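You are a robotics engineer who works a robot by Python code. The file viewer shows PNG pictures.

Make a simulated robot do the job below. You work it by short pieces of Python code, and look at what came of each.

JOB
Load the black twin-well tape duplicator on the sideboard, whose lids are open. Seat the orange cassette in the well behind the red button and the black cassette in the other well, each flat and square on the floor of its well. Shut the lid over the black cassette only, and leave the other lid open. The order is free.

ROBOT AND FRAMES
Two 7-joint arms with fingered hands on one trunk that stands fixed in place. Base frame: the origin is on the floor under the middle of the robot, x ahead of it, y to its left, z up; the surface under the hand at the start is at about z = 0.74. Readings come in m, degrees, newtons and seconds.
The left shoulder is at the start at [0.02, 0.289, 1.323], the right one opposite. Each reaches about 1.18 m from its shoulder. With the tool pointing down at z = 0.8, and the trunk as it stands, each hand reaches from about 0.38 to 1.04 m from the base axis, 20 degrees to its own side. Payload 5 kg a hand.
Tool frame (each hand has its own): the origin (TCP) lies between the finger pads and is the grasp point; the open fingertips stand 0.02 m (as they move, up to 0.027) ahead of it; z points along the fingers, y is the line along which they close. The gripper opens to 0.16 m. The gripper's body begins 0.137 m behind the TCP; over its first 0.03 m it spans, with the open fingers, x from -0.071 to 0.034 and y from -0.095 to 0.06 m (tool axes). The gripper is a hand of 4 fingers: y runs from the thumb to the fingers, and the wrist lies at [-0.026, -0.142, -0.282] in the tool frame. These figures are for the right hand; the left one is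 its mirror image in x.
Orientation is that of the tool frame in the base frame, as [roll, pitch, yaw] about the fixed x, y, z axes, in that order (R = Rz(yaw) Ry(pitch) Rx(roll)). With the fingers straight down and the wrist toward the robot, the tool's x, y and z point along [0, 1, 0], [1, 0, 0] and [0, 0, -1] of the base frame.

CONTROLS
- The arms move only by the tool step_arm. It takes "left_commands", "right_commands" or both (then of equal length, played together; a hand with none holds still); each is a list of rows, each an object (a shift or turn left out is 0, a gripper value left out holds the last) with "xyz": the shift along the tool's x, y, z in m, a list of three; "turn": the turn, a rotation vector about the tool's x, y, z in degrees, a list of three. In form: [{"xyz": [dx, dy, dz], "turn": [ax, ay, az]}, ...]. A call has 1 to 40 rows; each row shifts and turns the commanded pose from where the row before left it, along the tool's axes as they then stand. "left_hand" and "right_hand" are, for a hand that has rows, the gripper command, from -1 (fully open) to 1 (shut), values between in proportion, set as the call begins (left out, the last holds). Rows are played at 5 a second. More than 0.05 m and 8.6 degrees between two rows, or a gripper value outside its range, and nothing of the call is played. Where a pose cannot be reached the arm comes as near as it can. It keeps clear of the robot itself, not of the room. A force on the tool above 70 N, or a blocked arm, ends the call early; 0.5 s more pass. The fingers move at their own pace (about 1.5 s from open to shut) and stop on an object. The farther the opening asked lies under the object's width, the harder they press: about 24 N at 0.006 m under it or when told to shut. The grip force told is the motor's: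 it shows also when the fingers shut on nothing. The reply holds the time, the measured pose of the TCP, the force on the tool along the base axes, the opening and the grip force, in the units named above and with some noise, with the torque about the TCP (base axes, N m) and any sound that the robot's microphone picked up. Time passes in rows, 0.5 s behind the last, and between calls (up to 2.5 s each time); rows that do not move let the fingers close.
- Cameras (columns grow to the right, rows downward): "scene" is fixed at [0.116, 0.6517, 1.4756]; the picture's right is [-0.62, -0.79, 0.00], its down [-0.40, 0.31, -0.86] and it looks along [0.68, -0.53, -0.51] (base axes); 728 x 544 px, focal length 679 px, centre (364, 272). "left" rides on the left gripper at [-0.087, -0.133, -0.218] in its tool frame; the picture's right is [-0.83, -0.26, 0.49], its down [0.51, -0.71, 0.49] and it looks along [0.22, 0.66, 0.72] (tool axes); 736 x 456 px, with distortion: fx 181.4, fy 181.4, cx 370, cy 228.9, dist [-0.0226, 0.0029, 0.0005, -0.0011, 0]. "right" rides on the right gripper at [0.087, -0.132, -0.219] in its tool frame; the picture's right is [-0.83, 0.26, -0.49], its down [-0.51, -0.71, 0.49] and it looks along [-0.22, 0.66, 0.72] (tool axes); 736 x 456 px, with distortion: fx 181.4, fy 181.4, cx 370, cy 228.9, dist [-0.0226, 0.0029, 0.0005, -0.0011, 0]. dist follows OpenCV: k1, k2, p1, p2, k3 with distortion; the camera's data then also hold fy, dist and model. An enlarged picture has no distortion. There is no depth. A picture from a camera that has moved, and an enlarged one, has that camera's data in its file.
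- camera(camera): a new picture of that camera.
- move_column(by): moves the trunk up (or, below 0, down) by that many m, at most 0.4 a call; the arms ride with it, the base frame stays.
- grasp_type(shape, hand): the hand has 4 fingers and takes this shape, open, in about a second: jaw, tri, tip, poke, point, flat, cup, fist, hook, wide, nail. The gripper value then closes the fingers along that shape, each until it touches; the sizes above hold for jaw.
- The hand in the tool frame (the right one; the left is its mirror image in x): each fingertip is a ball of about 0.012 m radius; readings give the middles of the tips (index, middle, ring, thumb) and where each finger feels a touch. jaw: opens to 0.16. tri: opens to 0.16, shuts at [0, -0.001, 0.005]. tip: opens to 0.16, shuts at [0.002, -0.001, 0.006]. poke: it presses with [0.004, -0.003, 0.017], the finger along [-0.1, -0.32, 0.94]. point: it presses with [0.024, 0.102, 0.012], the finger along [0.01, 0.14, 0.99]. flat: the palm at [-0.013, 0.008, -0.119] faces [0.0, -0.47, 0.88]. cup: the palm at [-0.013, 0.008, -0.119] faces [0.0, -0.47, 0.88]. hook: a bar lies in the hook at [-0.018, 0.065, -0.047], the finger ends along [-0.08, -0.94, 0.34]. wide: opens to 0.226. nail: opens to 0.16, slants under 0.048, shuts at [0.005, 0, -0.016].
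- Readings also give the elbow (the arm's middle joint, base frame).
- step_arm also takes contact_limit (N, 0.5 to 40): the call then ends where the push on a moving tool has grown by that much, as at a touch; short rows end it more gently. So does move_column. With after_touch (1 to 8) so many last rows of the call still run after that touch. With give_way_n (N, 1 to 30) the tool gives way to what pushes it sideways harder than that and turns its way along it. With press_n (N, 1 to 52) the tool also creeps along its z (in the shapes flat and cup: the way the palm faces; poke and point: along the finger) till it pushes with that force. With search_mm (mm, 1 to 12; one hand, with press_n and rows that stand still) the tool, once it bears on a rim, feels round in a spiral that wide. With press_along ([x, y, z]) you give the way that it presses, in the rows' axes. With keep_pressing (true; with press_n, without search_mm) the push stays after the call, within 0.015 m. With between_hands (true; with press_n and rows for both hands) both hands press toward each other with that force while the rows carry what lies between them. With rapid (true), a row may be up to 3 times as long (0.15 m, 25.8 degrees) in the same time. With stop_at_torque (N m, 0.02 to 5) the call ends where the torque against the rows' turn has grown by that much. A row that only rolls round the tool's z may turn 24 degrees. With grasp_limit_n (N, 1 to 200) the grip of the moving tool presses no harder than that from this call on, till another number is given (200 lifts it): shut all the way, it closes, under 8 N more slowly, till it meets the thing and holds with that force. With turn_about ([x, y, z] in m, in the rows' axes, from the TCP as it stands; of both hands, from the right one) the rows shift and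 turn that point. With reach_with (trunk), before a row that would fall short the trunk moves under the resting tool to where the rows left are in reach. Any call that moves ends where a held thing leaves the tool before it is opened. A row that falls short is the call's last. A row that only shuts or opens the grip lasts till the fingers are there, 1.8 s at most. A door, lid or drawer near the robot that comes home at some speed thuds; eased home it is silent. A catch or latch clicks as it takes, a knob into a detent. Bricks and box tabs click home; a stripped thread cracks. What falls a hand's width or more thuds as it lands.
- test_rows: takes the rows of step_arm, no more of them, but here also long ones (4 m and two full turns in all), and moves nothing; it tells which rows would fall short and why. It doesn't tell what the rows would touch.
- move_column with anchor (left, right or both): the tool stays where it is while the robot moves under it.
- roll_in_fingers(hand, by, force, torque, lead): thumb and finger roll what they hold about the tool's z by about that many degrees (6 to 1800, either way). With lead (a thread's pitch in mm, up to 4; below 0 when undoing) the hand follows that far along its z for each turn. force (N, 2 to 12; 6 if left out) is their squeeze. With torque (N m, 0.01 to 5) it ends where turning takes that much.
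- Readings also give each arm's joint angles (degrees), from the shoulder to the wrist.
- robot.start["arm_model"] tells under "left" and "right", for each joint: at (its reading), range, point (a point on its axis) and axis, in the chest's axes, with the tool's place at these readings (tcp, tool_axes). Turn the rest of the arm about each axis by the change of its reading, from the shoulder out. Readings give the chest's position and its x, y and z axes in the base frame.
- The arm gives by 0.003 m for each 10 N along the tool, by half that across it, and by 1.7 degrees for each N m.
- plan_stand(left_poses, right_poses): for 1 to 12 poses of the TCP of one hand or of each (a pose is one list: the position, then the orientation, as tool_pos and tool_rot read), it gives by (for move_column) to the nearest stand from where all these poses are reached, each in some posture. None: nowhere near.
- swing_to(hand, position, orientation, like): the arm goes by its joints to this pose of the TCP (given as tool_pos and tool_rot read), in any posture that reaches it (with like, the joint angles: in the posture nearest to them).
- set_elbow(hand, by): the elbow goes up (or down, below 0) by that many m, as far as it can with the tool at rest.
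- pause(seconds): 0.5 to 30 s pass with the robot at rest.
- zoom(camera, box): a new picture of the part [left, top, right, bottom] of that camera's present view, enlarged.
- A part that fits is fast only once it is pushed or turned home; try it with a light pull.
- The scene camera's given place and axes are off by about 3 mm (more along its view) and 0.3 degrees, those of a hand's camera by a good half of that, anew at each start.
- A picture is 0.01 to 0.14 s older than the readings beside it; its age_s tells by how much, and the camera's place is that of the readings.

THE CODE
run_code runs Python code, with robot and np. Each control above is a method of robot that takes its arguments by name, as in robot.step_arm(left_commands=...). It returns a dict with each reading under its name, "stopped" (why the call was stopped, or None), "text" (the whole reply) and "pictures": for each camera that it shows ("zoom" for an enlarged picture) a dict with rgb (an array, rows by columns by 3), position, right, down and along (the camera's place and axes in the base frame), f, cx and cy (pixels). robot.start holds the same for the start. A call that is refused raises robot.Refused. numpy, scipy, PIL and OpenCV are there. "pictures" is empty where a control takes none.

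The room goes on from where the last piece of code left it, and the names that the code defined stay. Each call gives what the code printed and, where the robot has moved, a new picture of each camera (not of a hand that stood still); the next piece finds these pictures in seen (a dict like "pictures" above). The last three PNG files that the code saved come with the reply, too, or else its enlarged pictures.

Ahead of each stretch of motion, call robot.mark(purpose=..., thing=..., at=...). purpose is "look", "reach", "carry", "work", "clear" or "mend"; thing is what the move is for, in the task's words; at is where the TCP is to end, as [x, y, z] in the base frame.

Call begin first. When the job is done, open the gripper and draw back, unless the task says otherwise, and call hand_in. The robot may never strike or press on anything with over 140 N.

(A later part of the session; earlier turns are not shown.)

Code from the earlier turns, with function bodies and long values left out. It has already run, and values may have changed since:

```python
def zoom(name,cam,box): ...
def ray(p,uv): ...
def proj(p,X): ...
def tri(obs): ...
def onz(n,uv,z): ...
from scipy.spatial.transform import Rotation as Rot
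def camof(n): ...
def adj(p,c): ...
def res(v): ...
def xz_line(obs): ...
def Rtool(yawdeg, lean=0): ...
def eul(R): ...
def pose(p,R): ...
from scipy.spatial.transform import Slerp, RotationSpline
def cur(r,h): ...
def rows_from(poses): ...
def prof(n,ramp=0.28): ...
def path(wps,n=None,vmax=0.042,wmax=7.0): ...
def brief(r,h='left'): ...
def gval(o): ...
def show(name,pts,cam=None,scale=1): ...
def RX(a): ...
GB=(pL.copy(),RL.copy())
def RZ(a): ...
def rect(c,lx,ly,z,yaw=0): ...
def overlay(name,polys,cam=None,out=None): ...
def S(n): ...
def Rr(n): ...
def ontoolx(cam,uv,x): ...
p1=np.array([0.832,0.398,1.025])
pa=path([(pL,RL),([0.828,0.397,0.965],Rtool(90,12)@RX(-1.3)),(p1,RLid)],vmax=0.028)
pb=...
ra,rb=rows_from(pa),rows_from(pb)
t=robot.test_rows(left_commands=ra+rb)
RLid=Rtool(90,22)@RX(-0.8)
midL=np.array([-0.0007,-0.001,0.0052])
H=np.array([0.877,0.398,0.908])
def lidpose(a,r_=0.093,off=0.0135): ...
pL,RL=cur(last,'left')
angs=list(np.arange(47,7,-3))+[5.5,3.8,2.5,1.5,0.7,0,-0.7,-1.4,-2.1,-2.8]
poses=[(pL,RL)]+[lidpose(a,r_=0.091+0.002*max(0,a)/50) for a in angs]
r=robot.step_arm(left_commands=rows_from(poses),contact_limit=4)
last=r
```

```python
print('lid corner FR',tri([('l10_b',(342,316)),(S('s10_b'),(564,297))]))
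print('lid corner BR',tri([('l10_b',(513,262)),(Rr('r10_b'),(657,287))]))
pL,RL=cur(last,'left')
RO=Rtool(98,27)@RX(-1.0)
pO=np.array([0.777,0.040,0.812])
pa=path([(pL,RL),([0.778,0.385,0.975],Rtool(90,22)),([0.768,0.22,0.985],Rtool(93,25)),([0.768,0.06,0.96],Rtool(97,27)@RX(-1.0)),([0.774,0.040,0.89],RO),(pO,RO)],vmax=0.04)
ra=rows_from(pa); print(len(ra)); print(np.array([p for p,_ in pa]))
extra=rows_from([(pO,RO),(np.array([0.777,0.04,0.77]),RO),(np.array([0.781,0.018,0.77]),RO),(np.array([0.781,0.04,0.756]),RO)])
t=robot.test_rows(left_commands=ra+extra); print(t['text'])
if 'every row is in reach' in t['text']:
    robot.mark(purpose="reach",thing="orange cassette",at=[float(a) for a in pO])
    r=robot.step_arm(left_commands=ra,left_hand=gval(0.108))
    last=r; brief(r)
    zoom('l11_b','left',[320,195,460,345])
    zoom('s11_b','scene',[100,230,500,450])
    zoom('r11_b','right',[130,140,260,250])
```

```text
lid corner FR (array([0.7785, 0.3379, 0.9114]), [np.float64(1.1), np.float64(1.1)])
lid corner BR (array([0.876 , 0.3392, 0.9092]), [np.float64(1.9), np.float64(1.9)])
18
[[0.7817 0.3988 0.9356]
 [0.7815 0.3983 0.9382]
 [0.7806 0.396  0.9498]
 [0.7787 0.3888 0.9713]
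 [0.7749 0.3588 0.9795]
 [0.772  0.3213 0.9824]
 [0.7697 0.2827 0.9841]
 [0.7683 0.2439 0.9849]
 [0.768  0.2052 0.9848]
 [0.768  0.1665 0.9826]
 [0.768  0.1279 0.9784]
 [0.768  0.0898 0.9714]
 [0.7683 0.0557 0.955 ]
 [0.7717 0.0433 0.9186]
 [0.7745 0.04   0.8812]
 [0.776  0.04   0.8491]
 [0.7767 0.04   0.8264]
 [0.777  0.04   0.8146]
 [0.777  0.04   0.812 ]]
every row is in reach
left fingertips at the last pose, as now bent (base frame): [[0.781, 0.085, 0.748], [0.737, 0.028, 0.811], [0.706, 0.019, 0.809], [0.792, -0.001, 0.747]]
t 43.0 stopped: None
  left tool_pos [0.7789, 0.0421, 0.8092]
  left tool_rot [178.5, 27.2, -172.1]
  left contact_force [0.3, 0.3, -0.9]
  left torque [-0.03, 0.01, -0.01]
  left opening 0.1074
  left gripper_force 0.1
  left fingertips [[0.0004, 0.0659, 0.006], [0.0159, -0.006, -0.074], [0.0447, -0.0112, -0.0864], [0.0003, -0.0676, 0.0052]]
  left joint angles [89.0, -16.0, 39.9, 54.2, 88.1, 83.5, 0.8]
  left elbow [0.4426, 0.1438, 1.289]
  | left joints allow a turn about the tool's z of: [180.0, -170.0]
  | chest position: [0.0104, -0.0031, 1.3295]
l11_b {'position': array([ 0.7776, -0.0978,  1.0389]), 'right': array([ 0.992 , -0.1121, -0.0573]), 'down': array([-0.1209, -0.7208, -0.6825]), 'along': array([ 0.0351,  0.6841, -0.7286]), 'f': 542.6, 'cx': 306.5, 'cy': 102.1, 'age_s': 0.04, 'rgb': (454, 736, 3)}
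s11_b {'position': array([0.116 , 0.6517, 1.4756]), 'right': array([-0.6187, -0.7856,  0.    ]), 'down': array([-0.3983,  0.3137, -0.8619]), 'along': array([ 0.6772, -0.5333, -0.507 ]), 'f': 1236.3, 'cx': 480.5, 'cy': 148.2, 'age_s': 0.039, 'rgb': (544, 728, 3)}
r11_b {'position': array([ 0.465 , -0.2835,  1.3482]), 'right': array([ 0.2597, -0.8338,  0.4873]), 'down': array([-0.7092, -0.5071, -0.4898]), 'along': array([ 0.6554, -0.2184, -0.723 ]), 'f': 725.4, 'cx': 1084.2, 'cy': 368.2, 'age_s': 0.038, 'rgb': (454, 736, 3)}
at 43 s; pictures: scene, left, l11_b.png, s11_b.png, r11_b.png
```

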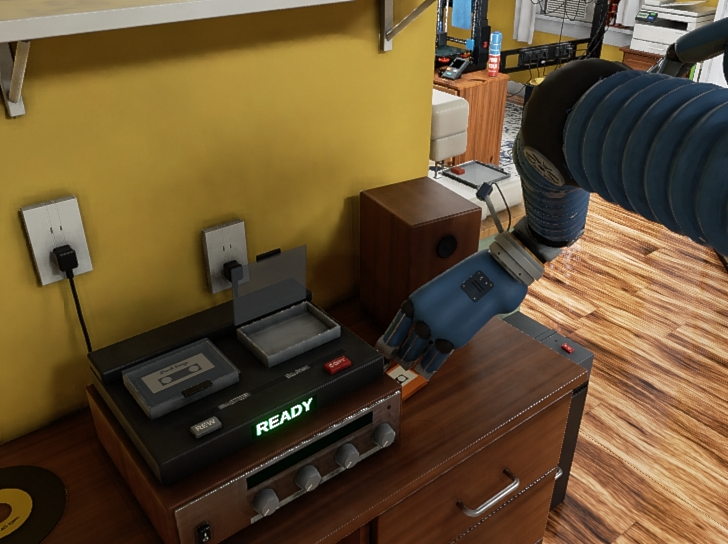

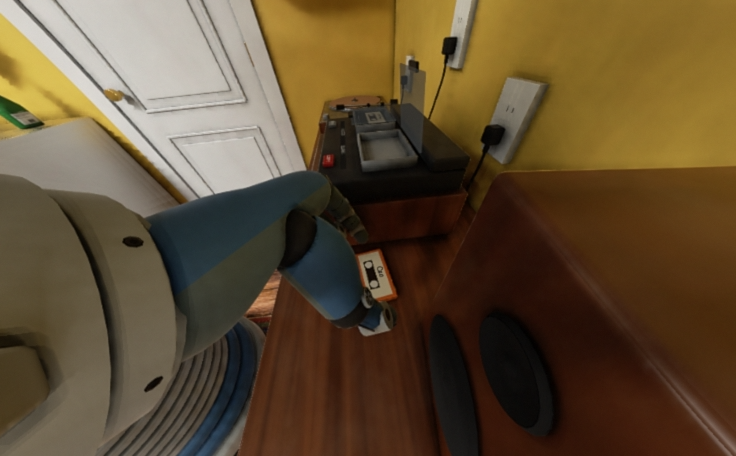

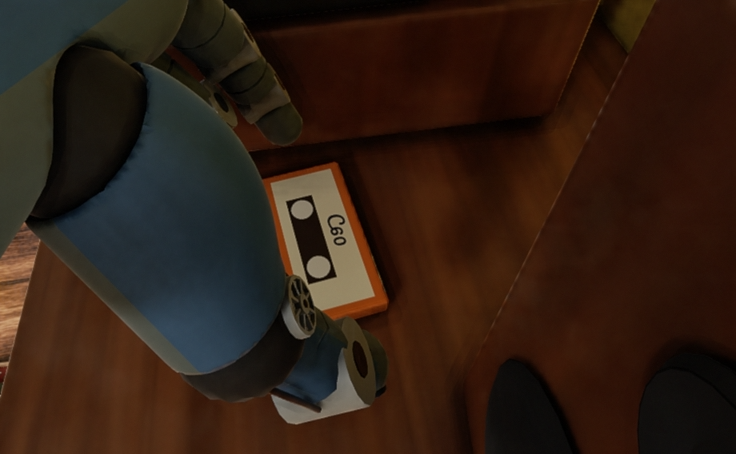

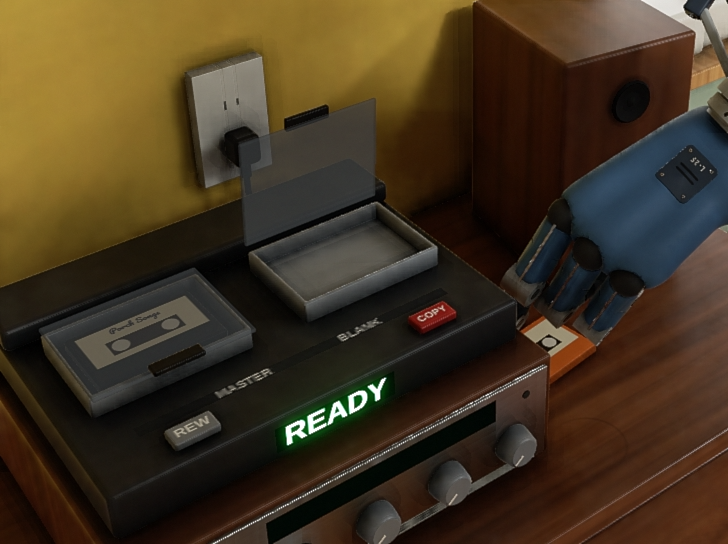

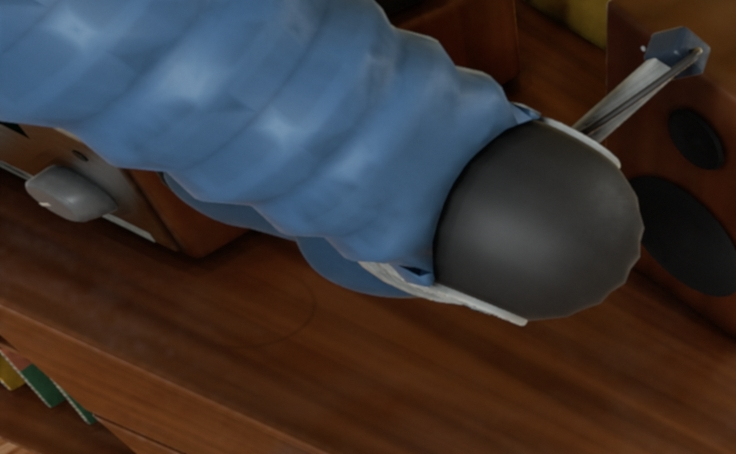

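```python
for nm,uv in {'BL':(337,162),'BR':(388,303),'hubL':(302,209),'hubR':(318,267),'labFL':(270,182),'labBL':(331,169),'labBR':(375,296)}.items(): print(nm,onz('l11_b',uv,0.751))
print('hubR tri',tri([('l11_b',(318,267)),(S('s_cass'),(150,188)),(Rr('r_cass'),(396,143))]))
print('hubL tri',tri([('l11_b',(302,209)),(Rr('r_cass'),(336,123))]))
print('receiver foot',[onz('l11_b',uv,0.739) for uv in [(260,149),(400,132),(545,115)]])
pL,RL=cur(last,'left')
print([pL+RL@np.array(t) for t in last['left_fingertips']])
zoom('s11_c','scene',[350,290,470,400])
zoom('l11_c','left',[335,195,435,275])
```

```text
BL [0.8052 0.1156 0.751 ]
BR [0.8181 0.0186 0.751 ]
hubL [0.7786 0.0834 0.751 ]
hubR [0.7836 0.0443 0.751 ]
labFL [0.7604 0.1065 0.751 ]
labBL [0.8005 0.1106 0.751 ]
labBR [0.812  0.0234 0.751 ]
hubR tri (array([0.7821, 0.0439, 0.7503]), [np.float64(1.6), np.float64(0.6), np.float64(1.0)])
hubL tri (array([0.7776, 0.0837, 0.7491]), [np.float64(1.3), np.float64(1.3)])
receiver foot [array([0.7545, 0.1441, 0.739 ]), array([0.8546, 0.1437, 0.739 ]), array([0.96  , 0.1428, 0.739 ])]
[array([0.7714, 0.1077, 0.8052]), array([0.7326, 0.0277, 0.8676]), array([0.7024, 0.0179, 0.8653]), array([ 0.7911, -0.0243,  0.8029])]
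s11_c {'position': array([0.116 , 0.6517, 1.4756]), 'right': array([-0.6187, -0.7856,  0.    ]), 'down': array([-0.3983,  0.3137, -0.8619]), 'along': array([ 0.6772, -0.5333, -0.507 ]), 'f': 3359.2, 'cx': 136.5, 'cy': -89.0, 'age_s': 0.039, 'rgb': (544, 728, 3)}
l11_c {'position': array([ 0.7776, -0.0978,  1.0389]), 'right': array([ 0.992 , -0.1121, -0.0573]), 'down': array([-0.1209, -0.7208, -0.6825]), 'along': array([ 0.0351,  0.6841, -0.7286]), 'f': 1025.5, 'cx': 282.3, 'cy': 192.7, 'age_s': 0.04, 'rgb': (454, 736, 3)}
at 43 s; pictures: s11_c.png, l11_c.png
```

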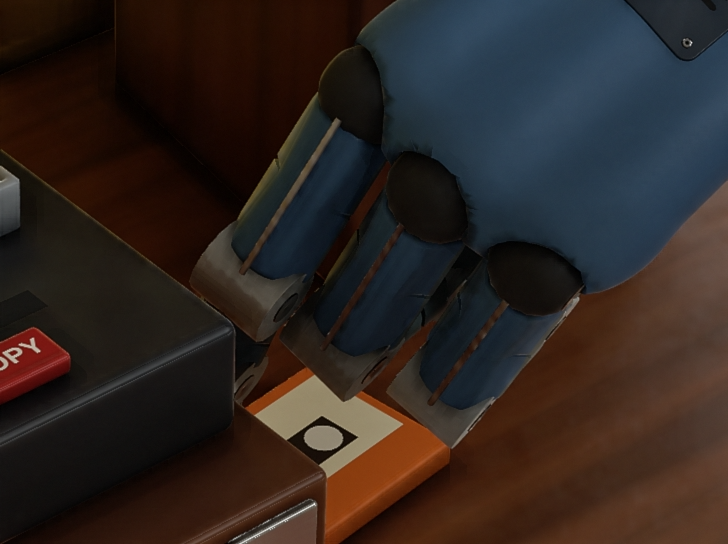

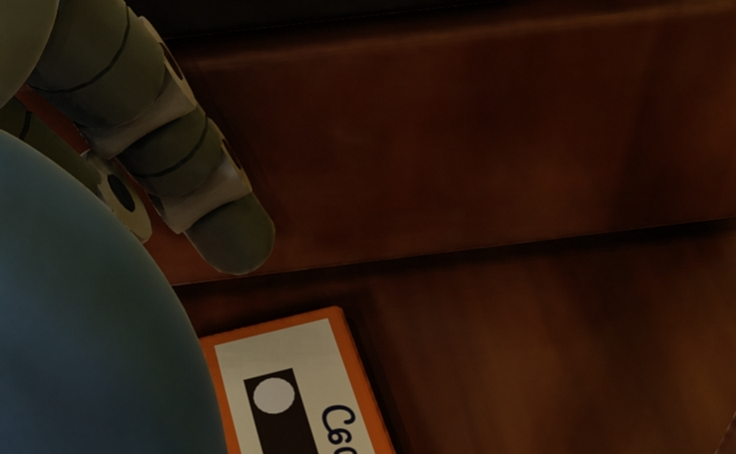

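```python
pL,RL=cur(last,'left')
RO=Rtool(97.5,27)@RX(-0.3)
ax=np.array([np.cos(np.radians(97.5)),np.sin(np.radians(97.5)),0])
cO=np.array([0.779,0.0636,0.751])
tI=np.array([0.0004,0.0659,0.006])
pc=cO+ax*0.0465+[0,0,0.012]-RO@tI; print(pc)
zs=[0.037,0.032,0.027,0.022,0.017,0.0125,0.009,0.0065,0.0048,0.0034,0.002,0.0008,-0.0004,-0.0016,-0.0028]
sl=Slerp([0,1],Rot.from_matrix([RL,RO]))
poses=[(pL,RL)]+[(np.array([*(pL[:2]+(pc[:2]-pL[:2])*min(1,(i+1)/3)),pc[2]+z]),sl(min(1,(i+1)/3)).as_matrix()) for i,z in enumerate(zs)]
robot.mark(purpose="reach",thing="orange cassette",at=[float(a) for a in pc])
r=robot.step_arm(left_commands=rows_from(poses),contact_limit=2.5)
last=r; brief(r)
pL,RL=cur(last,'left')
print([pL+RL@np.array(t) for t in last['left_fingertips']])
zoom('l12_b','left',[320,195,460,345])
zoom('l12_c','left',[335,205,425,275])
```

```text
[0.7793 0.044  0.7682]
t 46.8 stopped: stopped in row 15 (left hand): the force on the tool changed by as much as was asked; the commanded pose now lies on the row's line, as far along as the tool got
  left tool_pos [0.779, 0.0444, 0.7665]
  left tool_rot [179.3, 27.0, -172.7]
  left contact_force [0.1, -0.7, 1.7]
  left torque [0.1, 0.05, -0.04]
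  left opening 0.1075
  left gripper_force 0.1
  left fingertips [[0.0004, 0.0659, 0.006], [0.0159, -0.006, -0.074], [0.0447, -0.0112, -0.0864], [0.0003, -0.0676, 0.0052]]
  left joint angles [84.7, -16.4, 38.5, 50.6, 86.3, 81.0, 0.3]
  left elbow [0.4389, 0.1414, 1.2576]
  | left_touch: [[0.0049, 0.0663, 0.016], -, -, -]
  | left joints allow a turn about the tool's z of: [270.0, -170.0]
  | chest position: [0.0103, -0.0031, 1.3295]
  | stopped in row 15 (left hand): the force on the tool changed by as much as was asked; the commanded pose now lies on the row's line, as far along as the tool got
[array([0.7726, 0.1101, 0.7617]), array([0.7325, 0.0315, 0.8251]), array([0.7022, 0.0222, 0.8231]), array([ 0.79  , -0.0223,  0.761 ])]
l12_b {'position': array([ 0.7753, -0.0926,  0.9999]), 'right': array([ 0.9899, -0.1287, -0.0593]), 'down': array([-0.1348, -0.7262, -0.6741]), 'along': array([ 0.0437,  0.6753, -0.7362]), 'f': 542.6, 'cx': 306.5, 'cy': 102.1, 'age_s': 0.029, 'rgb': (454, 736, 3)}
l12_c {'position': array([ 0.7753, -0.0926,  0.9999]), 'right': array([ 0.9899, -0.1287, -0.0593]), 'down': array([-0.1348, -0.7262, -0.6741]), 'along': array([ 0.0437,  0.6753, -0.7362]), 'f': 1173.3, 'cx': 302.5, 'cy': 155.0, 'age_s': 0.029, 'rgb': (454, 736, 3)}
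at 47 s; pictures: scene, left, l12_b.png, l12_c.png
```

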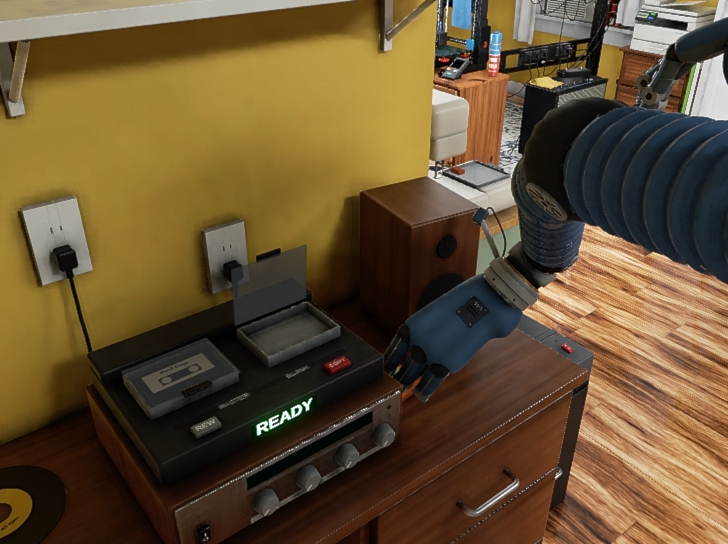

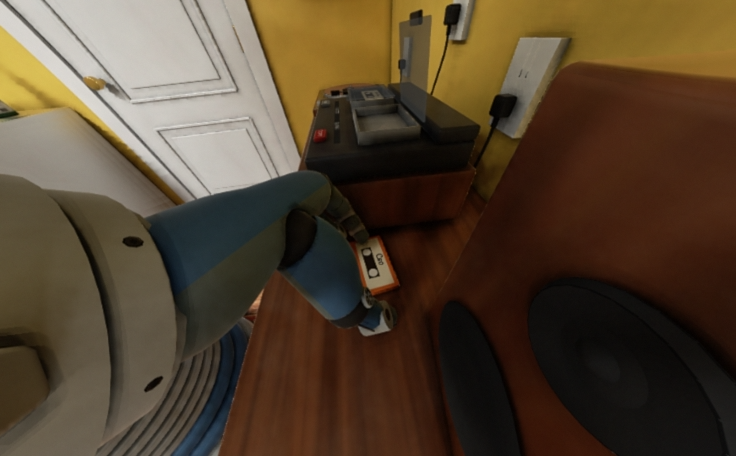

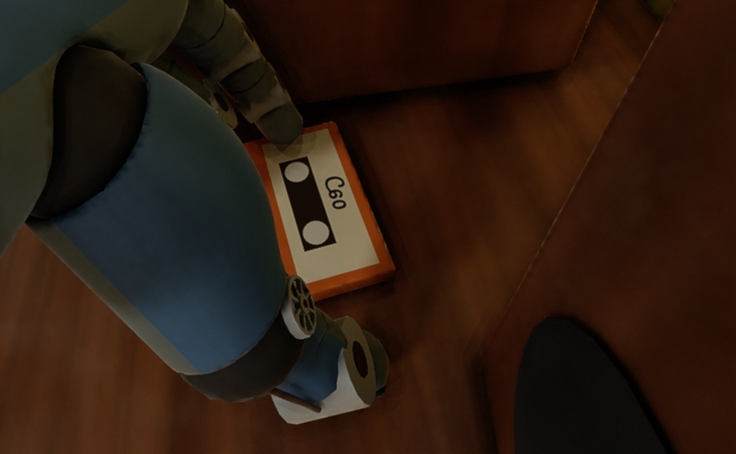

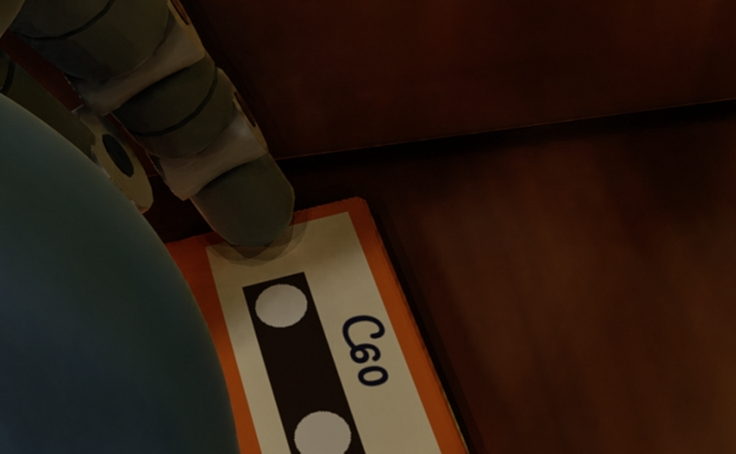

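```python
pL,RL=cur(last,'left')
d=-ax*0.023
s=prof(8)
poses=[(pL+d*x+np.array([0,0,-0.0003*min(1,4*x)]),RL) for x in s]
robot.mark(purpose="work",thing="orange cassette",at=[float(a) for a in pL+d])
r=robot.step_arm(left_commands=rows_from(poses),contact_limit=10)
last=r; brief(r)
pL,RL=cur(last,'left')
print([pL+RL@np.array(t) for t in last['left_fingertips']])
zoom('l13_b','left',[330,205,440,325])
```

```text
t 48.7 stopped: None
  left tool_pos [0.7829, 0.0232, 0.7663]
  left tool_rot [179.4, 26.8, -172.5]
  left contact_force [0.1, 1.0, 1.4]
  left torque [0.15, -0.01, 0.01]
  left opening 0.1055
  left gripper_force 0.1
  left fingertips [[0.0004, 0.0659, 0.006], [0.0159, -0.006, -0.074], [0.0447, -0.0112, -0.0864], [0.0003, -0.0676, 0.0052]]
  left joint angles [82.5, -19.1, 38.8, 44.8, 86.7, 82.1, -2.5]
  left elbow [0.4281, 0.124, 1.2429]
  | left_touch: [[0.005, 0.0661, 0.016], -, -, -]
  | left joints allow a turn about the tool's z of: [270.0, -40.0]
  | chest position: [0.0102, -0.0033, 1.3295]
[array([0.7763, 0.0889, 0.7614]), array([0.7367, 0.0103, 0.8251]), array([0.7064, 0.0009, 0.8232]), array([ 0.7941, -0.0435,  0.7609])]
l13_b {'position': array([ 0.7794, -0.1144,  0.9984]), 'right': array([ 0.9899, -0.1274, -0.0609]), 'down': array([-0.1349, -0.7265, -0.6737]), 'along': array([ 0.0416,  0.6753, -0.7365]), 'f': 680.6, 'cx': 310.5, 'cy': 90.2, 'age_s': 0.02, 'rgb': (454, 736, 3)}
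at 49 s; pictures: scene, left, l13_b.png
```

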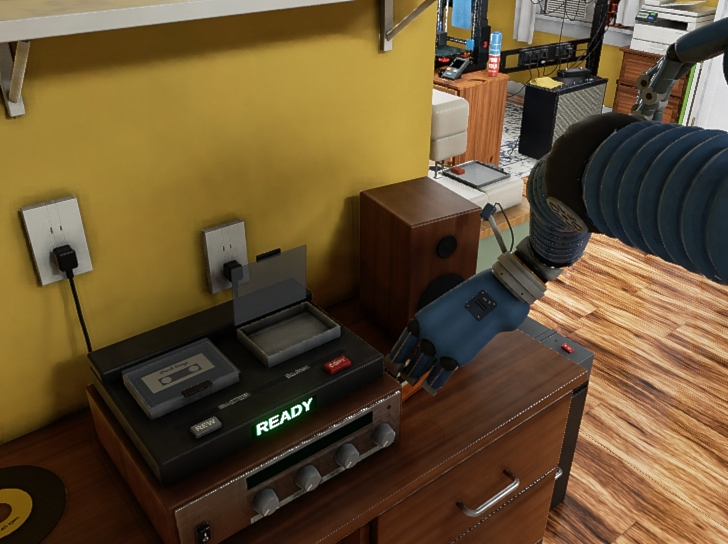

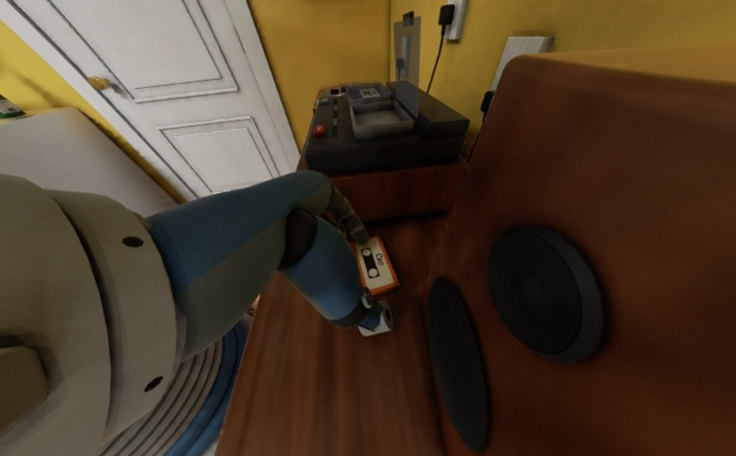

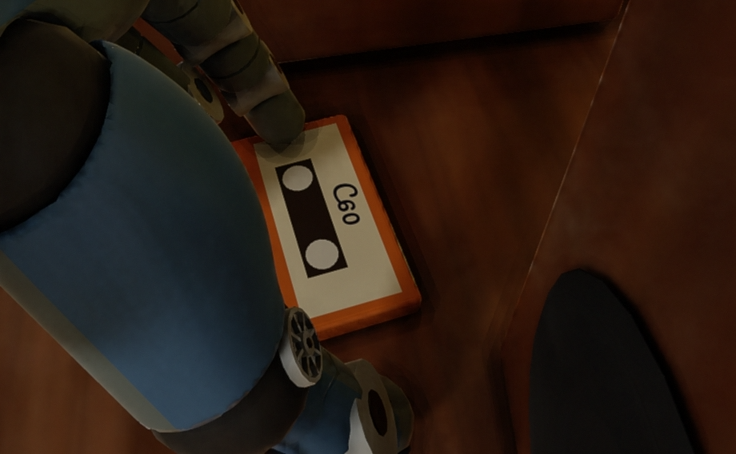

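```python
q={nm:onz('l13_b',uv,0.751) for nm,uv in {'BL':(345,114),'BR':(421,298),'hubL':(298,178),'hubR':(322,254),'labFL':(254,144),'labBL':(336,123),'labBR':(402,291),'labFR':(308,319)}.items()}
for k,v in q.items(): print(k,v)
for a,b in (('BL','BR'),('hubL','hubR'),('labBL','labBR'),('labFL','labFR')):
    d=q[a]-q[b]; print(a,b,np.degrees(np.arctan2(d[1],d[0])),np.linalg.norm(d))
print('index ball in picture',proj('l13_b',pL+RL@tI))
# same measure for the black one, for the offset of hubs from the pinch line
for nm,uv in {'h1':(301,173),'h2':(322,244)}.items():
    X=onz('l3_b',uv,0.751); print(nm,X,GB[1].T@(X-GB[0]))
```

```text
BL [0.8076 0.0942 0.751 ]
BR [ 0.8213 -0.0019  0.751 ]
hubL [0.7812 0.0613 0.751 ]
hubR [0.7865 0.0226 0.751 ]
labFL [0.7632 0.0837 0.751 ]
labBL [0.8026 0.0895 0.751 ]
labBR [0.8148 0.002  0.751 ]
labFR [ 0.7775 -0.0035  0.751 ]
BL BR 98.0794634449937 0.09709166258801856
hubL hubR 97.8088003876665 0.03901559767428611
labBL labBR 97.94870771582204 0.0883229049133875
labFL labFR 99.2808958684178 0.08840194058663263
index ball in picture [278.7961 117.3367]
h1 [0.6878 0.0272 0.751 ] [-0.0013  0.0184  0.0093]
h2 [0.6506 0.0171 0.751 ] [-0.0011 -0.0201  0.0084]
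at 49 s; pictures: none, as the robot has not moved
```

```python
pL,RL=cur(last,'left')
RO=Rtool(98,27)@RX(-0.3)
ax=np.array([np.cos(np.radians(98)),np.sin(np.radians(98)),0])
cO=np.array([0.7828,0.0418,0.751])
midO=np.array([0.0003,-0.0008,0.0056])
pg=cO-RO@midO; print(pg)
dxy=pg[:2]-pL[:2]
pts=[(0.0,pL[2]+0.002),(0.15,pL[2]+0.004),(0.4,pL[2]+0.004),(0.65,pL[2]+0.0035),(0.87,pL[2]+0.002),(1.0,pL[2]-0.0005)]
zs=[0.0075,0.006,0.0048,0.0036,0.0024,0.0012,0,-0.0012,-0.0024]
poses=[(pL,RL)]+[(np.array([*(pL[:2]+dxy*f),z]),RO) for f,z in pts]+[(pg+[0,0,z],RO) for z in zs]
rows=rows_from(poses)+[{'xyz':[float(a) for a in RO.T@np.array([0,0,0.0004])]}]
robot.mark(purpose="reach",thing="orange cassette",at=[float(a) for a in pg+[0,0,0.003]])
r=robot.step_arm(left_commands=rows,contact_limit=3.0,after_touch=1)
last=r; brief(r)
pL,RL=cur(last,'left')
print([pL+RL@np.array(t) for t in last['left_fingertips']])
zoom('l14_b','left',[330,205,450,345])
```

```text
[0.7804 0.0422 0.7561]
t 51.9 stopped: None
  left tool_pos [0.7791, 0.0404, 0.7602]
  left tool_rot [179.7, 27.2, -172.5]
  left contact_force [0.9, 1.2, 1.7]
  left torque [-0.06, -0.03, 0.01]
  left opening 0.1093
  left gripper_force 0.1
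  left fingertips [[-0.0005, 0.0663, 0.0073], [0.0159, -0.006, -0.074], [0.0447, -0.0112, -0.0864], [0.0003, -0.0676, 0.0052]]
  left joint angles [83.8, -16.8, 38.5, 49.3, 85.9, 80.7, 0.2]
  left elbow [0.4371, 0.14, 1.2489]
  | left_touch: [-, -, -, [0.0101, -0.074, 0.0194]]
  | left joints allow a turn about the tool's z of: [270.0, -170.0]
  | a touch in row 12; it went on from row 16
  | chest position: [0.0102, -0.0031, 1.3295]
[array([0.774 , 0.1066, 0.7542]), array([0.7324, 0.0278, 0.8187]), array([0.7021, 0.0185, 0.8166]), array([ 0.7902, -0.0263,  0.7551])]
l14_b {'position': array([ 0.7753, -0.0952,  0.9952]), 'right': array([ 0.9907, -0.1254, -0.0538]), 'down': array([-0.1288, -0.7298, -0.6713]), 'along': array([ 0.0449,  0.672 , -0.7391]), 'f': 581.7, 'cx': 302.1, 'cy': 77.1, 'age_s': 0.043, 'rgb': (454, 736, 3)}
at 52 s; pictures: scene, left, l14_b.png
```

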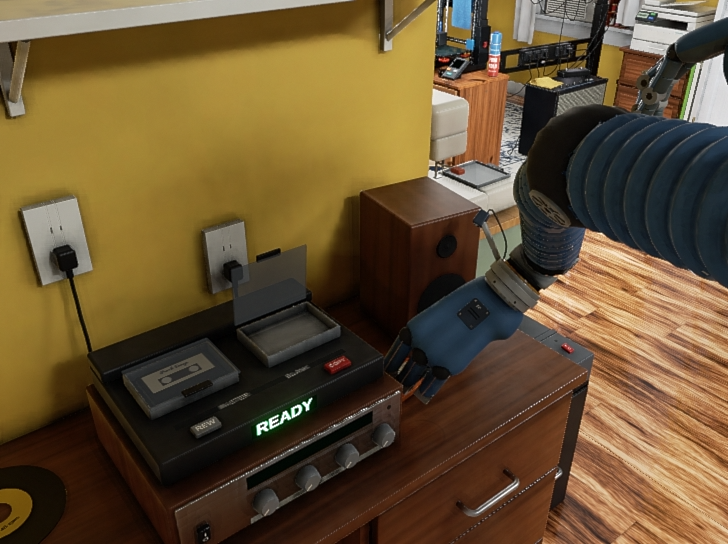

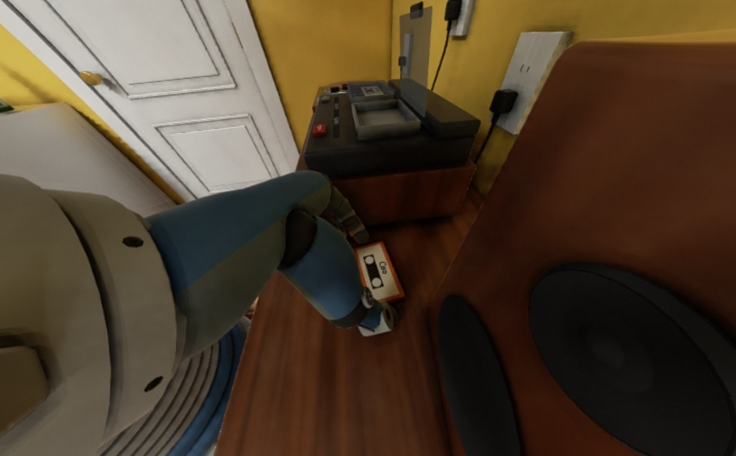

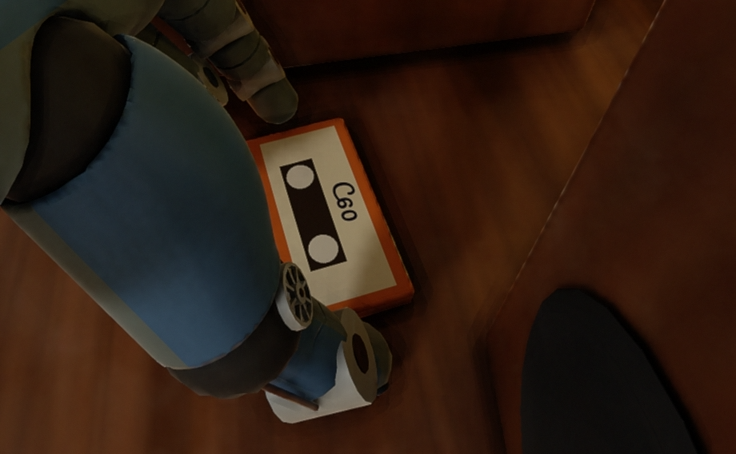

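```python
h1,h2=onz('l14_b',(300,177),0.751),onz('l14_b',(323,248),0.751)
print(h1,h2,np.degrees(np.arctan2(*(h1-h2)[[1,0]])))
pL,RL=cur(last,'left')
robot.mark(purpose="reach",thing="orange cassette",at=[float(a) for a in pL])
r=robot.step_arm(left_commands=[{}]*4,left_hand=1.0,grasp_limit_n=10)
last=r; brief(r)
pL,RL=cur(last,'left'); GO=(pL.copy(),RL.copy())
print([pL+RL@np.array(t) for t in last['left_fingertips']])
zoom('l15_b','left',[330,205,450,345])
```

```text
[0.7808 0.0612 0.751 ] [0.7864 0.0227 0.751 ] 98.29536808005888
t 53.7 stopped: None
  left tool_pos [0.7803, 0.0414, 0.7622]
  left tool_rot [179.6, 27.2, -172.6]
  left contact_force [-0.7, 0.9, 1.5]
  left torque [-0.02, 0.0, -0.01]
  left opening 0.0931
  left gripper_force 5.1
  left fingertips [[0.0, 0.0578, 0.0066], [0.0162, -0.005, -0.083], [0.0448, -0.0101, -0.0953], [0.0003, -0.0609, 0.0044]]
  left joint angles [83.8, -16.7, 38.5, 49.4, 85.9, 80.7, 0.2]
  left elbow [0.4386, 0.1414, 1.2515]
  | left_touch: [[0.0021, 0.0494, 0.0114], -, -, [0.0033, -0.0531, 0.0115]]
  | left joints allow a turn about the tool's z of: [270.0, -170.0]
  | chest position: [0.0102, -0.0031, 1.3295]
[array([0.7757, 0.0991, 0.7567]), array([0.7291, 0.0291, 0.8286]), array([0.699 , 0.02  , 0.8264]), array([ 0.7901, -0.0187,  0.7578])]
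l15_b {'position': array([ 0.7754, -0.0948,  0.9955]), 'right': array([ 0.9906, -0.1257, -0.0538]), 'down': array([-0.1291, -0.7291, -0.672 ]), 'along': array([ 0.0452,  0.6726, -0.7385]), 'f': 581.7, 'cx': 302.1, 'cy': 77.1, 'age_s': 0.017, 'rgb': (454, 736, 3)}
at 54 s; pictures: scene, left, l15_b.png
```

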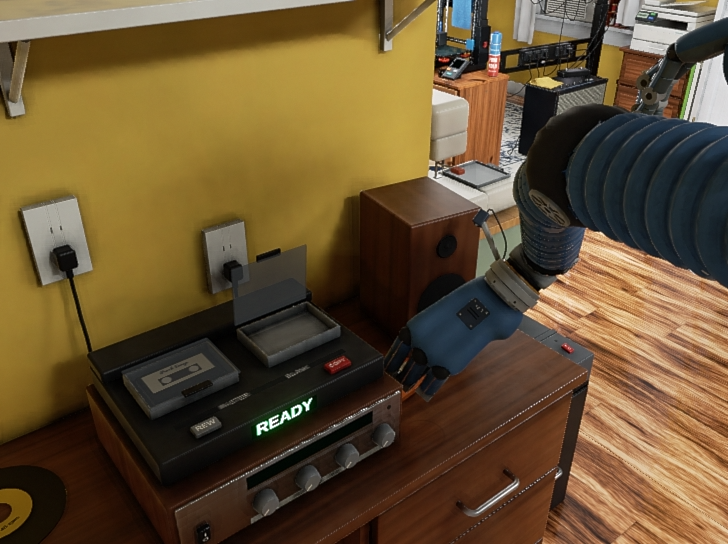

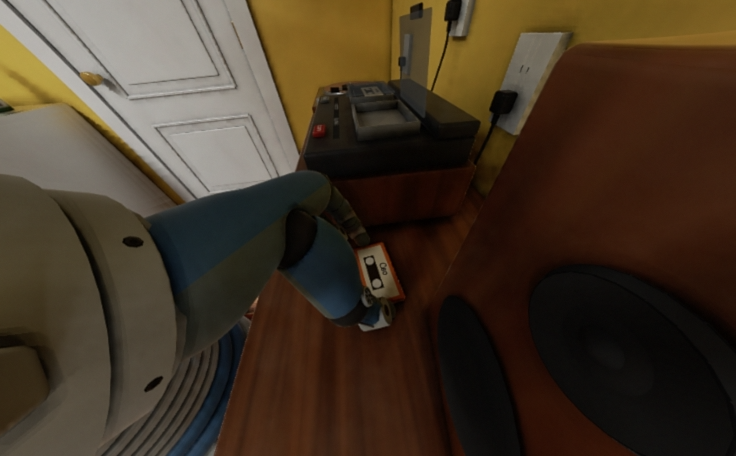

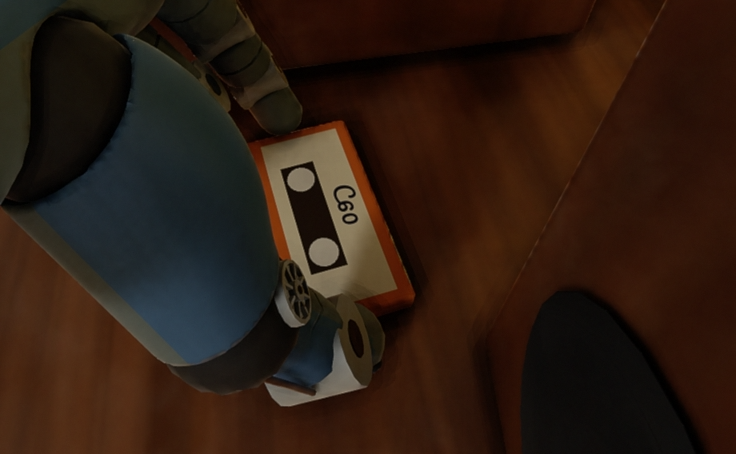

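```python
pL,RL=cur(last,'left')
zs=[0,0.0015,0.004,0.008,0.012,0.015]
poses=[(pL+[0,0,z],RL) for z in zs]
robot.mark(purpose="carry",thing="orange cassette",at=[0.827,0.228,0.925])
r=robot.step_arm(left_commands=rows_from(poses))
last=r; brief(r)
zoom('l16_b','left',[330,205,450,345])
zoom('s16_b','scene',[360,320,480,420])
```

```text
t 55.2 stopped: stopped in row 5 (left hand): the held thing left the tool; the commanded pose is now the measured one
  left tool_pos [0.7784, 0.0411, 0.7745]
  left tool_rot [179.6, 27.2, -172.6]
  left contact_force [0.1, 0.0, 2.2]
  left torque [-0.04, -0.02, -0.03]
  left opening 0.0535
  left gripper_force 0.1
  left fingertips [[-0.0005, 0.0413, 0.0069], [0.0154, -0.0061, -0.0744], [0.0443, -0.0111, -0.0882], [0.0001, -0.043, 0.005]]
  left joint angles [85.3, -16.3, 39.1, 51.2, 86.2, 81.2, 0.6]
  left elbow [0.4402, 0.1418, 1.2655]
  | left_touch: [-, -, -, [0.0093, -0.0459, 0.0197]]
  | left joints allow a turn about the tool's z of: [270.0, -170.0]
  | chest position: [0.0103, -0.0032, 1.3295]
  | stopped in row 5 (left hand): the held thing left the tool; the commanded pose is now the measured one
l16_b {'position': array([ 0.7752, -0.0954,  1.0062]), 'right': array([ 0.9904, -0.1274, -0.0539]), 'down': array([-0.1305, -0.7309, -0.67  ]), 'along': array([ 0.046 ,  0.6706, -0.7404]), 'f': 581.7, 'cx': 302.1, 'cy': 77.1, 'age_s': 0.037, 'rgb': (454, 736, 3)}
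s16_b {'position': array([0.116 , 0.6517, 1.4756]), 'right': array([-0.6187, -0.7856,  0.    ]), 'down': array([-0.3983,  0.3137, -0.8619]), 'along': array([ 0.6772, -0.5333, -0.507 ]), 'f': 3695.2, 'cx': 59.4, 'cy': -261.1, 'age_s': 0.023, 'rgb': (544, 728, 3)}
at 56 s; pictures: scene, left, l16_b.png, s16_b.png
```

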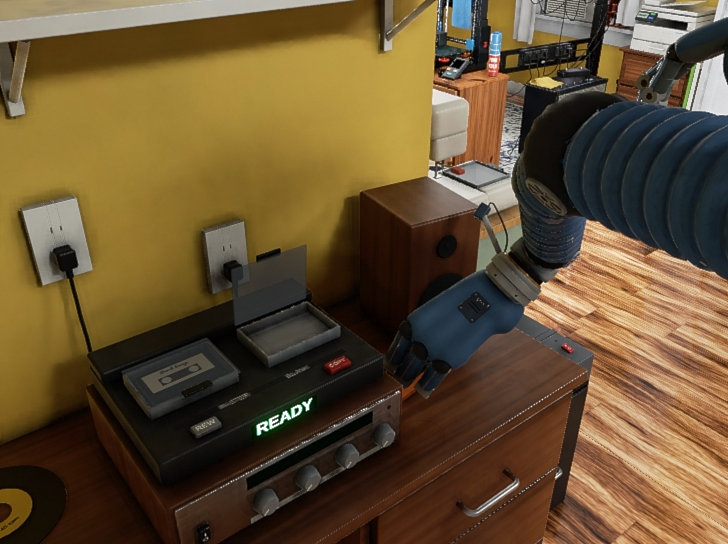

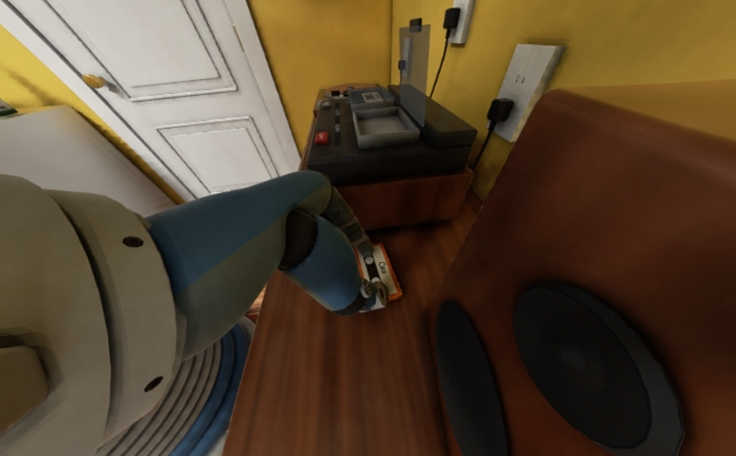

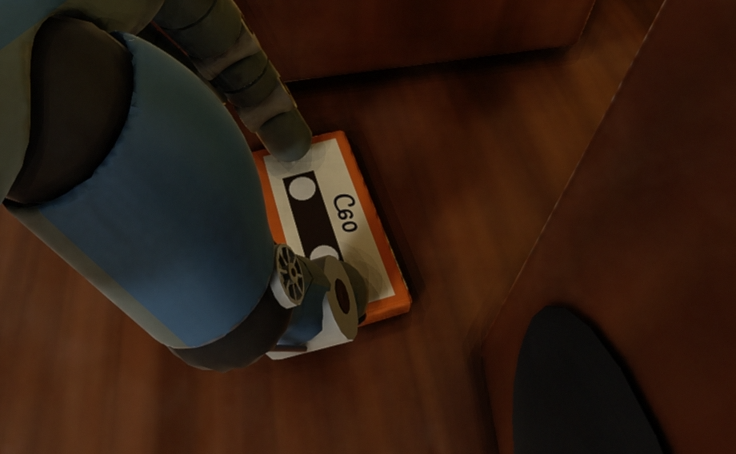

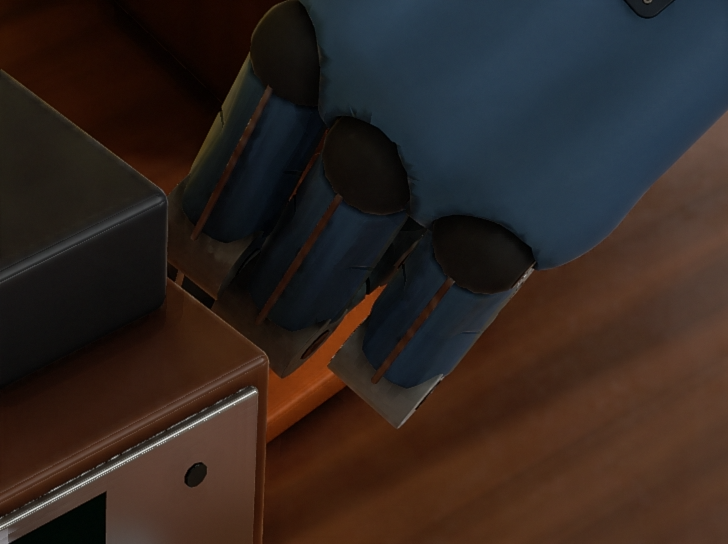

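```python
for nm,uv in {'hubL':(301,188),'BL':(342,131),'BR':(411,304)}.items(): print('before',nm,onz('l16_b',uv,0.751))
r=robot.camera(camera='left'); print(r['text'])
zoom('l17_b','left',[330,205,450,345])
pL,RL=cur(last,'left')
for lean,x in ((3,0.70),(3,0.72),(0,0.70)):
    seq=[(pL,RL),(np.array([x,0.04,0.77]),Rtool(95,lean)),(np.array([x,0.04,0.757]),Rtool(95,lean)),(np.array([x+0.01,0.04,0.95]),Rtool(95,lean)),(np.array([0.80,0.21,0.98]),Rtool(90,lean)),(np.array([0.829,0.228,0.96]),Rtool(90,lean)),(np.array([0.829,0.228,0.92]),Rtool(90,lean))]
    print(lean,x,robot.test_rows(left_commands=rows_from(seq))['text'])
```

```text
before hubL [0.7809 0.0609 0.751 ]
before BL [0.8074 0.0927 0.751 ]
before BR [ 0.8207 -0.0042  0.751 ]
taken
l17_b {'position': array([ 0.7751, -0.0952,  1.0059]), 'right': array([ 0.9904, -0.1271, -0.0541]), 'down': array([-0.1305, -0.7306, -0.6702]), 'along': array([ 0.0457,  0.6709, -0.7402]), 'f': 581.7, 'cx': 302.1, 'cy': 77.1, 'age_s': 0.037, 'rgb': (454, 736, 3)}
3 0.7 every row is in reach
left fingertips at the last pose, as now bent (base frame): [[0.834, 0.238, 0.91], [0.811, 0.223, 0.991], [0.78, 0.217, 1.002], [0.831, 0.214, 0.913]]
3 0.72 every row is in reach
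left fingertips at the last pose, as now bent (base frame): [[0.834, 0.238, 0.91], [0.811, 0.223, 0.991], [0.78, 0.217, 1.002], [0.831, 0.214, 0.913]]
0 0.7 every row is in reach
left fingertips at the last pose, as now bent (base frame): [[0.834, 0.238, 0.91], [0.815, 0.223, 0.992], [0.785, 0.217, 1.005], [0.831, 0.214, 0.913]]
at 57 s; pictures: scene, left, l17_b.png
```

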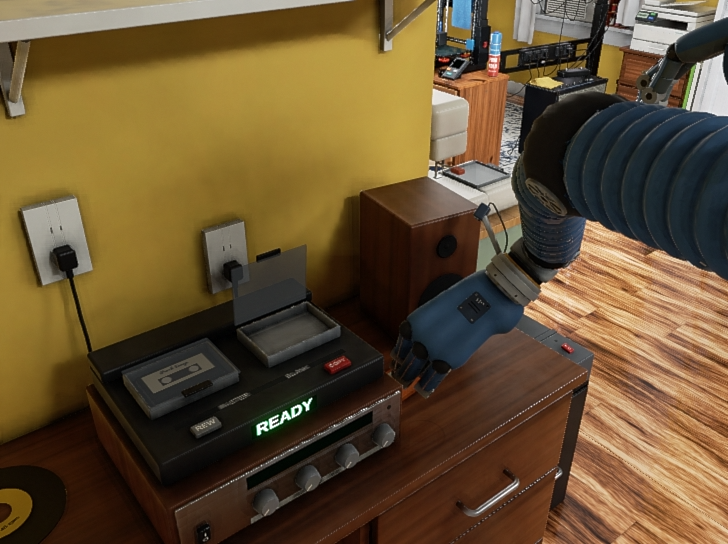

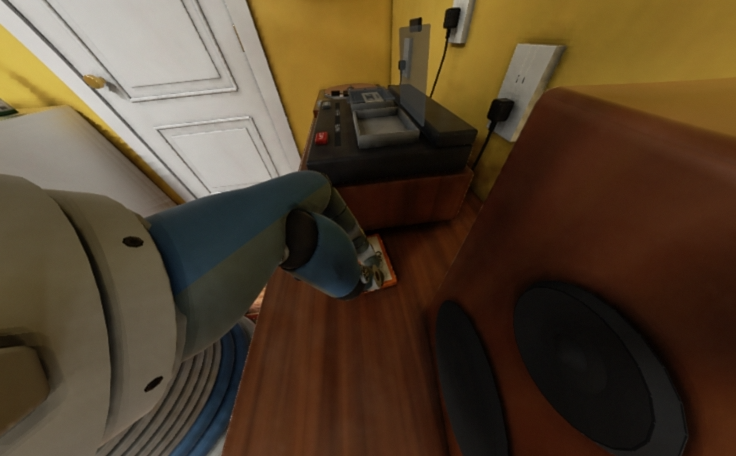

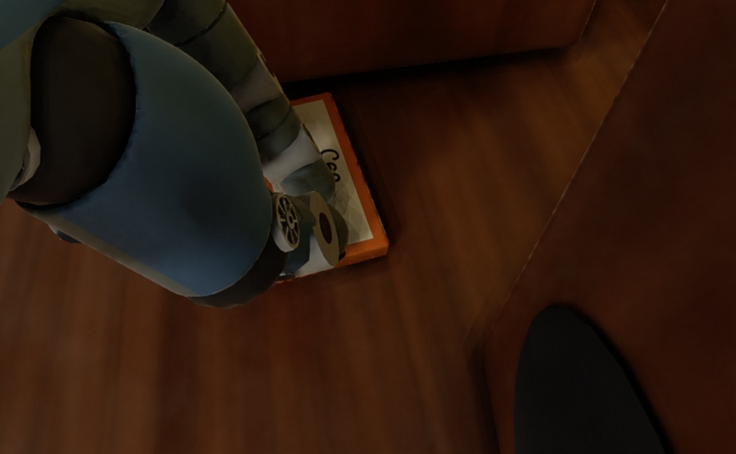

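```python
r=robot.pause(seconds=0.5); last=r; brief(r)
pL,RL=cur(last,'left')
print([pL+RL@np.array(t) for t in last['left_fingertips']])
BL,BR=onz('l17_b',(329,92),0.751),onz('l17_b',(388,243),0.751)
d=BL-BR; yaw=np.degrees(np.arctan2(d[1],d[0])); axn=d/np.linalg.norm(d)
c=(BL+BR)/2+0.0315*np.array([-axn[1],axn[0],0]); print(BL,BR,yaw,c)
```

```text
t 57.5 stopped: None
  left tool_pos [0.7784, 0.0415, 0.7726]
  left tool_rot [179.6, 27.2, -172.6]
  left contact_force [0.1, 0.6, 1.7]
  left torque [0.01, 0.0, 0.02]
  left opening 0.0
  left gripper_force 9.6
  left fingertips [[-0.0041, 0.0086, 0.0066], [0.0146, -0.0055, -0.0778], [0.0453, -0.0111, -0.0901], [-0.0009, -0.0121, 0.0041]]
  left joint angles [85.2, -16.3, 39.0, 51.2, 86.2, 81.2, 0.6]
  left elbow [0.4371, 0.1426, 1.2609]
  | chest position: [0.0104, -0.0031, 1.3295]
[array([0.7839, 0.0509, 0.7687]), array([0.7311, 0.0293, 0.8351]), array([0.6992, 0.0194, 0.832 ]), array([0.7826, 0.0299, 0.7693])]
[0.8047 0.1216 0.751 ] [0.8171 0.0252 0.751 ] 97.34078640236211 [0.7796 0.0694 0.751 ]
at 57 s; pictures: scene
```

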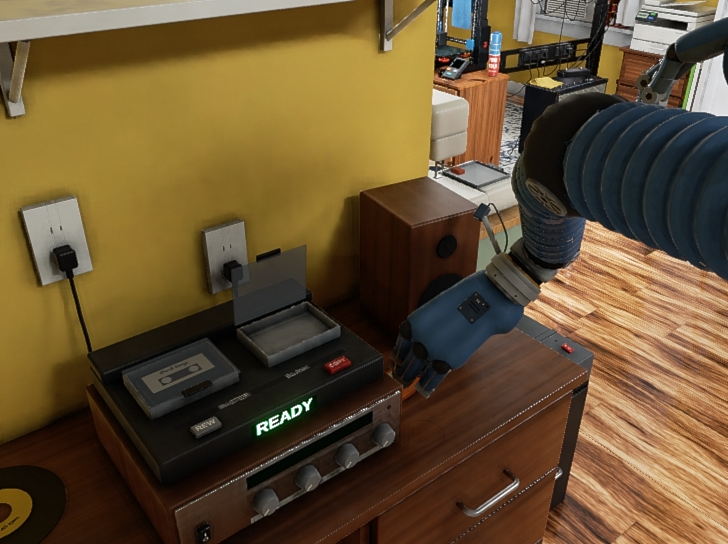

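```python
pL,RL=cur(last,'left')
pa=path([(pL,RL),(pL+[-0.012,-0.020,0],RL),(pL+[-0.040,-0.032,0],RL),(pL+[-0.075,-0.036,0],RL)],n=13)
rows=rows_from(pa)
t=robot.test_rows(left_commands=rows); print(t['text'])
if 'every row is in reach' in t['text']:
    robot.mark(purpose="mend",thing="orange cassette",at=[float(a) for a in pa[-1][0]])
    r=robot.step_arm(left_commands=rows,press_n=3,press_along=[float(a) for a in RL.T@np.array([0,0,-1.])])
    last=r; brief(r)
    zoom('l18_b','left',[330,205,450,345])
    zoom('s18_b','scene',[380,330,520,445])
```

```text
every row is in reach
left fingertips at the last pose, as now bent (base frame): [[0.71, 0.015, 0.768], [0.657, -0.007, 0.834], [0.625, -0.017, 0.832], [0.709, -0.007, 0.769]]
t 60.5 stopped: None
  left tool_pos [0.7044, 0.005, 0.774]
  left tool_rot [179.7, 27.4, -172.5]
  left contact_force [1.0, 0.5, 3.0]
  left torque [-0.05, 0.0, 0.03]
  left opening 0.0
  left gripper_force 9.6
  left fingertips [[-0.0041, 0.0086, 0.0066], [0.0149, -0.0029, -0.0927], [0.047, -0.0071, -0.1027], [-0.0017, -0.011, 0.0039]]
  left joint angles [87.9, -17.9, 40.6, 62.9, 86.5, 84.0, 11.5]
  left elbow [0.436, 0.1291, 1.2832]
  | left joints allow a turn about the tool's z of: [260.0, -160.0]
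  | chest position: [0.009, -0.0033, 1.3292]
l18_b {'position': array([ 0.6993, -0.1309,  1.0059]), 'right': array([ 0.9904, -0.129 , -0.0496]), 'down': array([-0.1287, -0.7295, -0.6718]), 'along': array([ 0.0505,  0.6717, -0.7391]), 'f': 581.7, 'cx': 302.1, 'cy': 77.1, 'age_s': 0.028, 'rgb': (454, 736, 3)}
s18_b {'position': array([0.116 , 0.6517, 1.4756]), 'right': array([-0.6187, -0.7856,  0.    ]), 'down': array([-0.3983,  0.3137, -0.8619]), 'along': array([ 0.6772, -0.5333, -0.507 ]), 'f': 3213.2, 'cx': -42.8, 'cy': -274.4, 'age_s': 0.026, 'rgb': (544, 728, 3)}
at 60 s; pictures: scene, left, l18_b.png, s18_b.png
```

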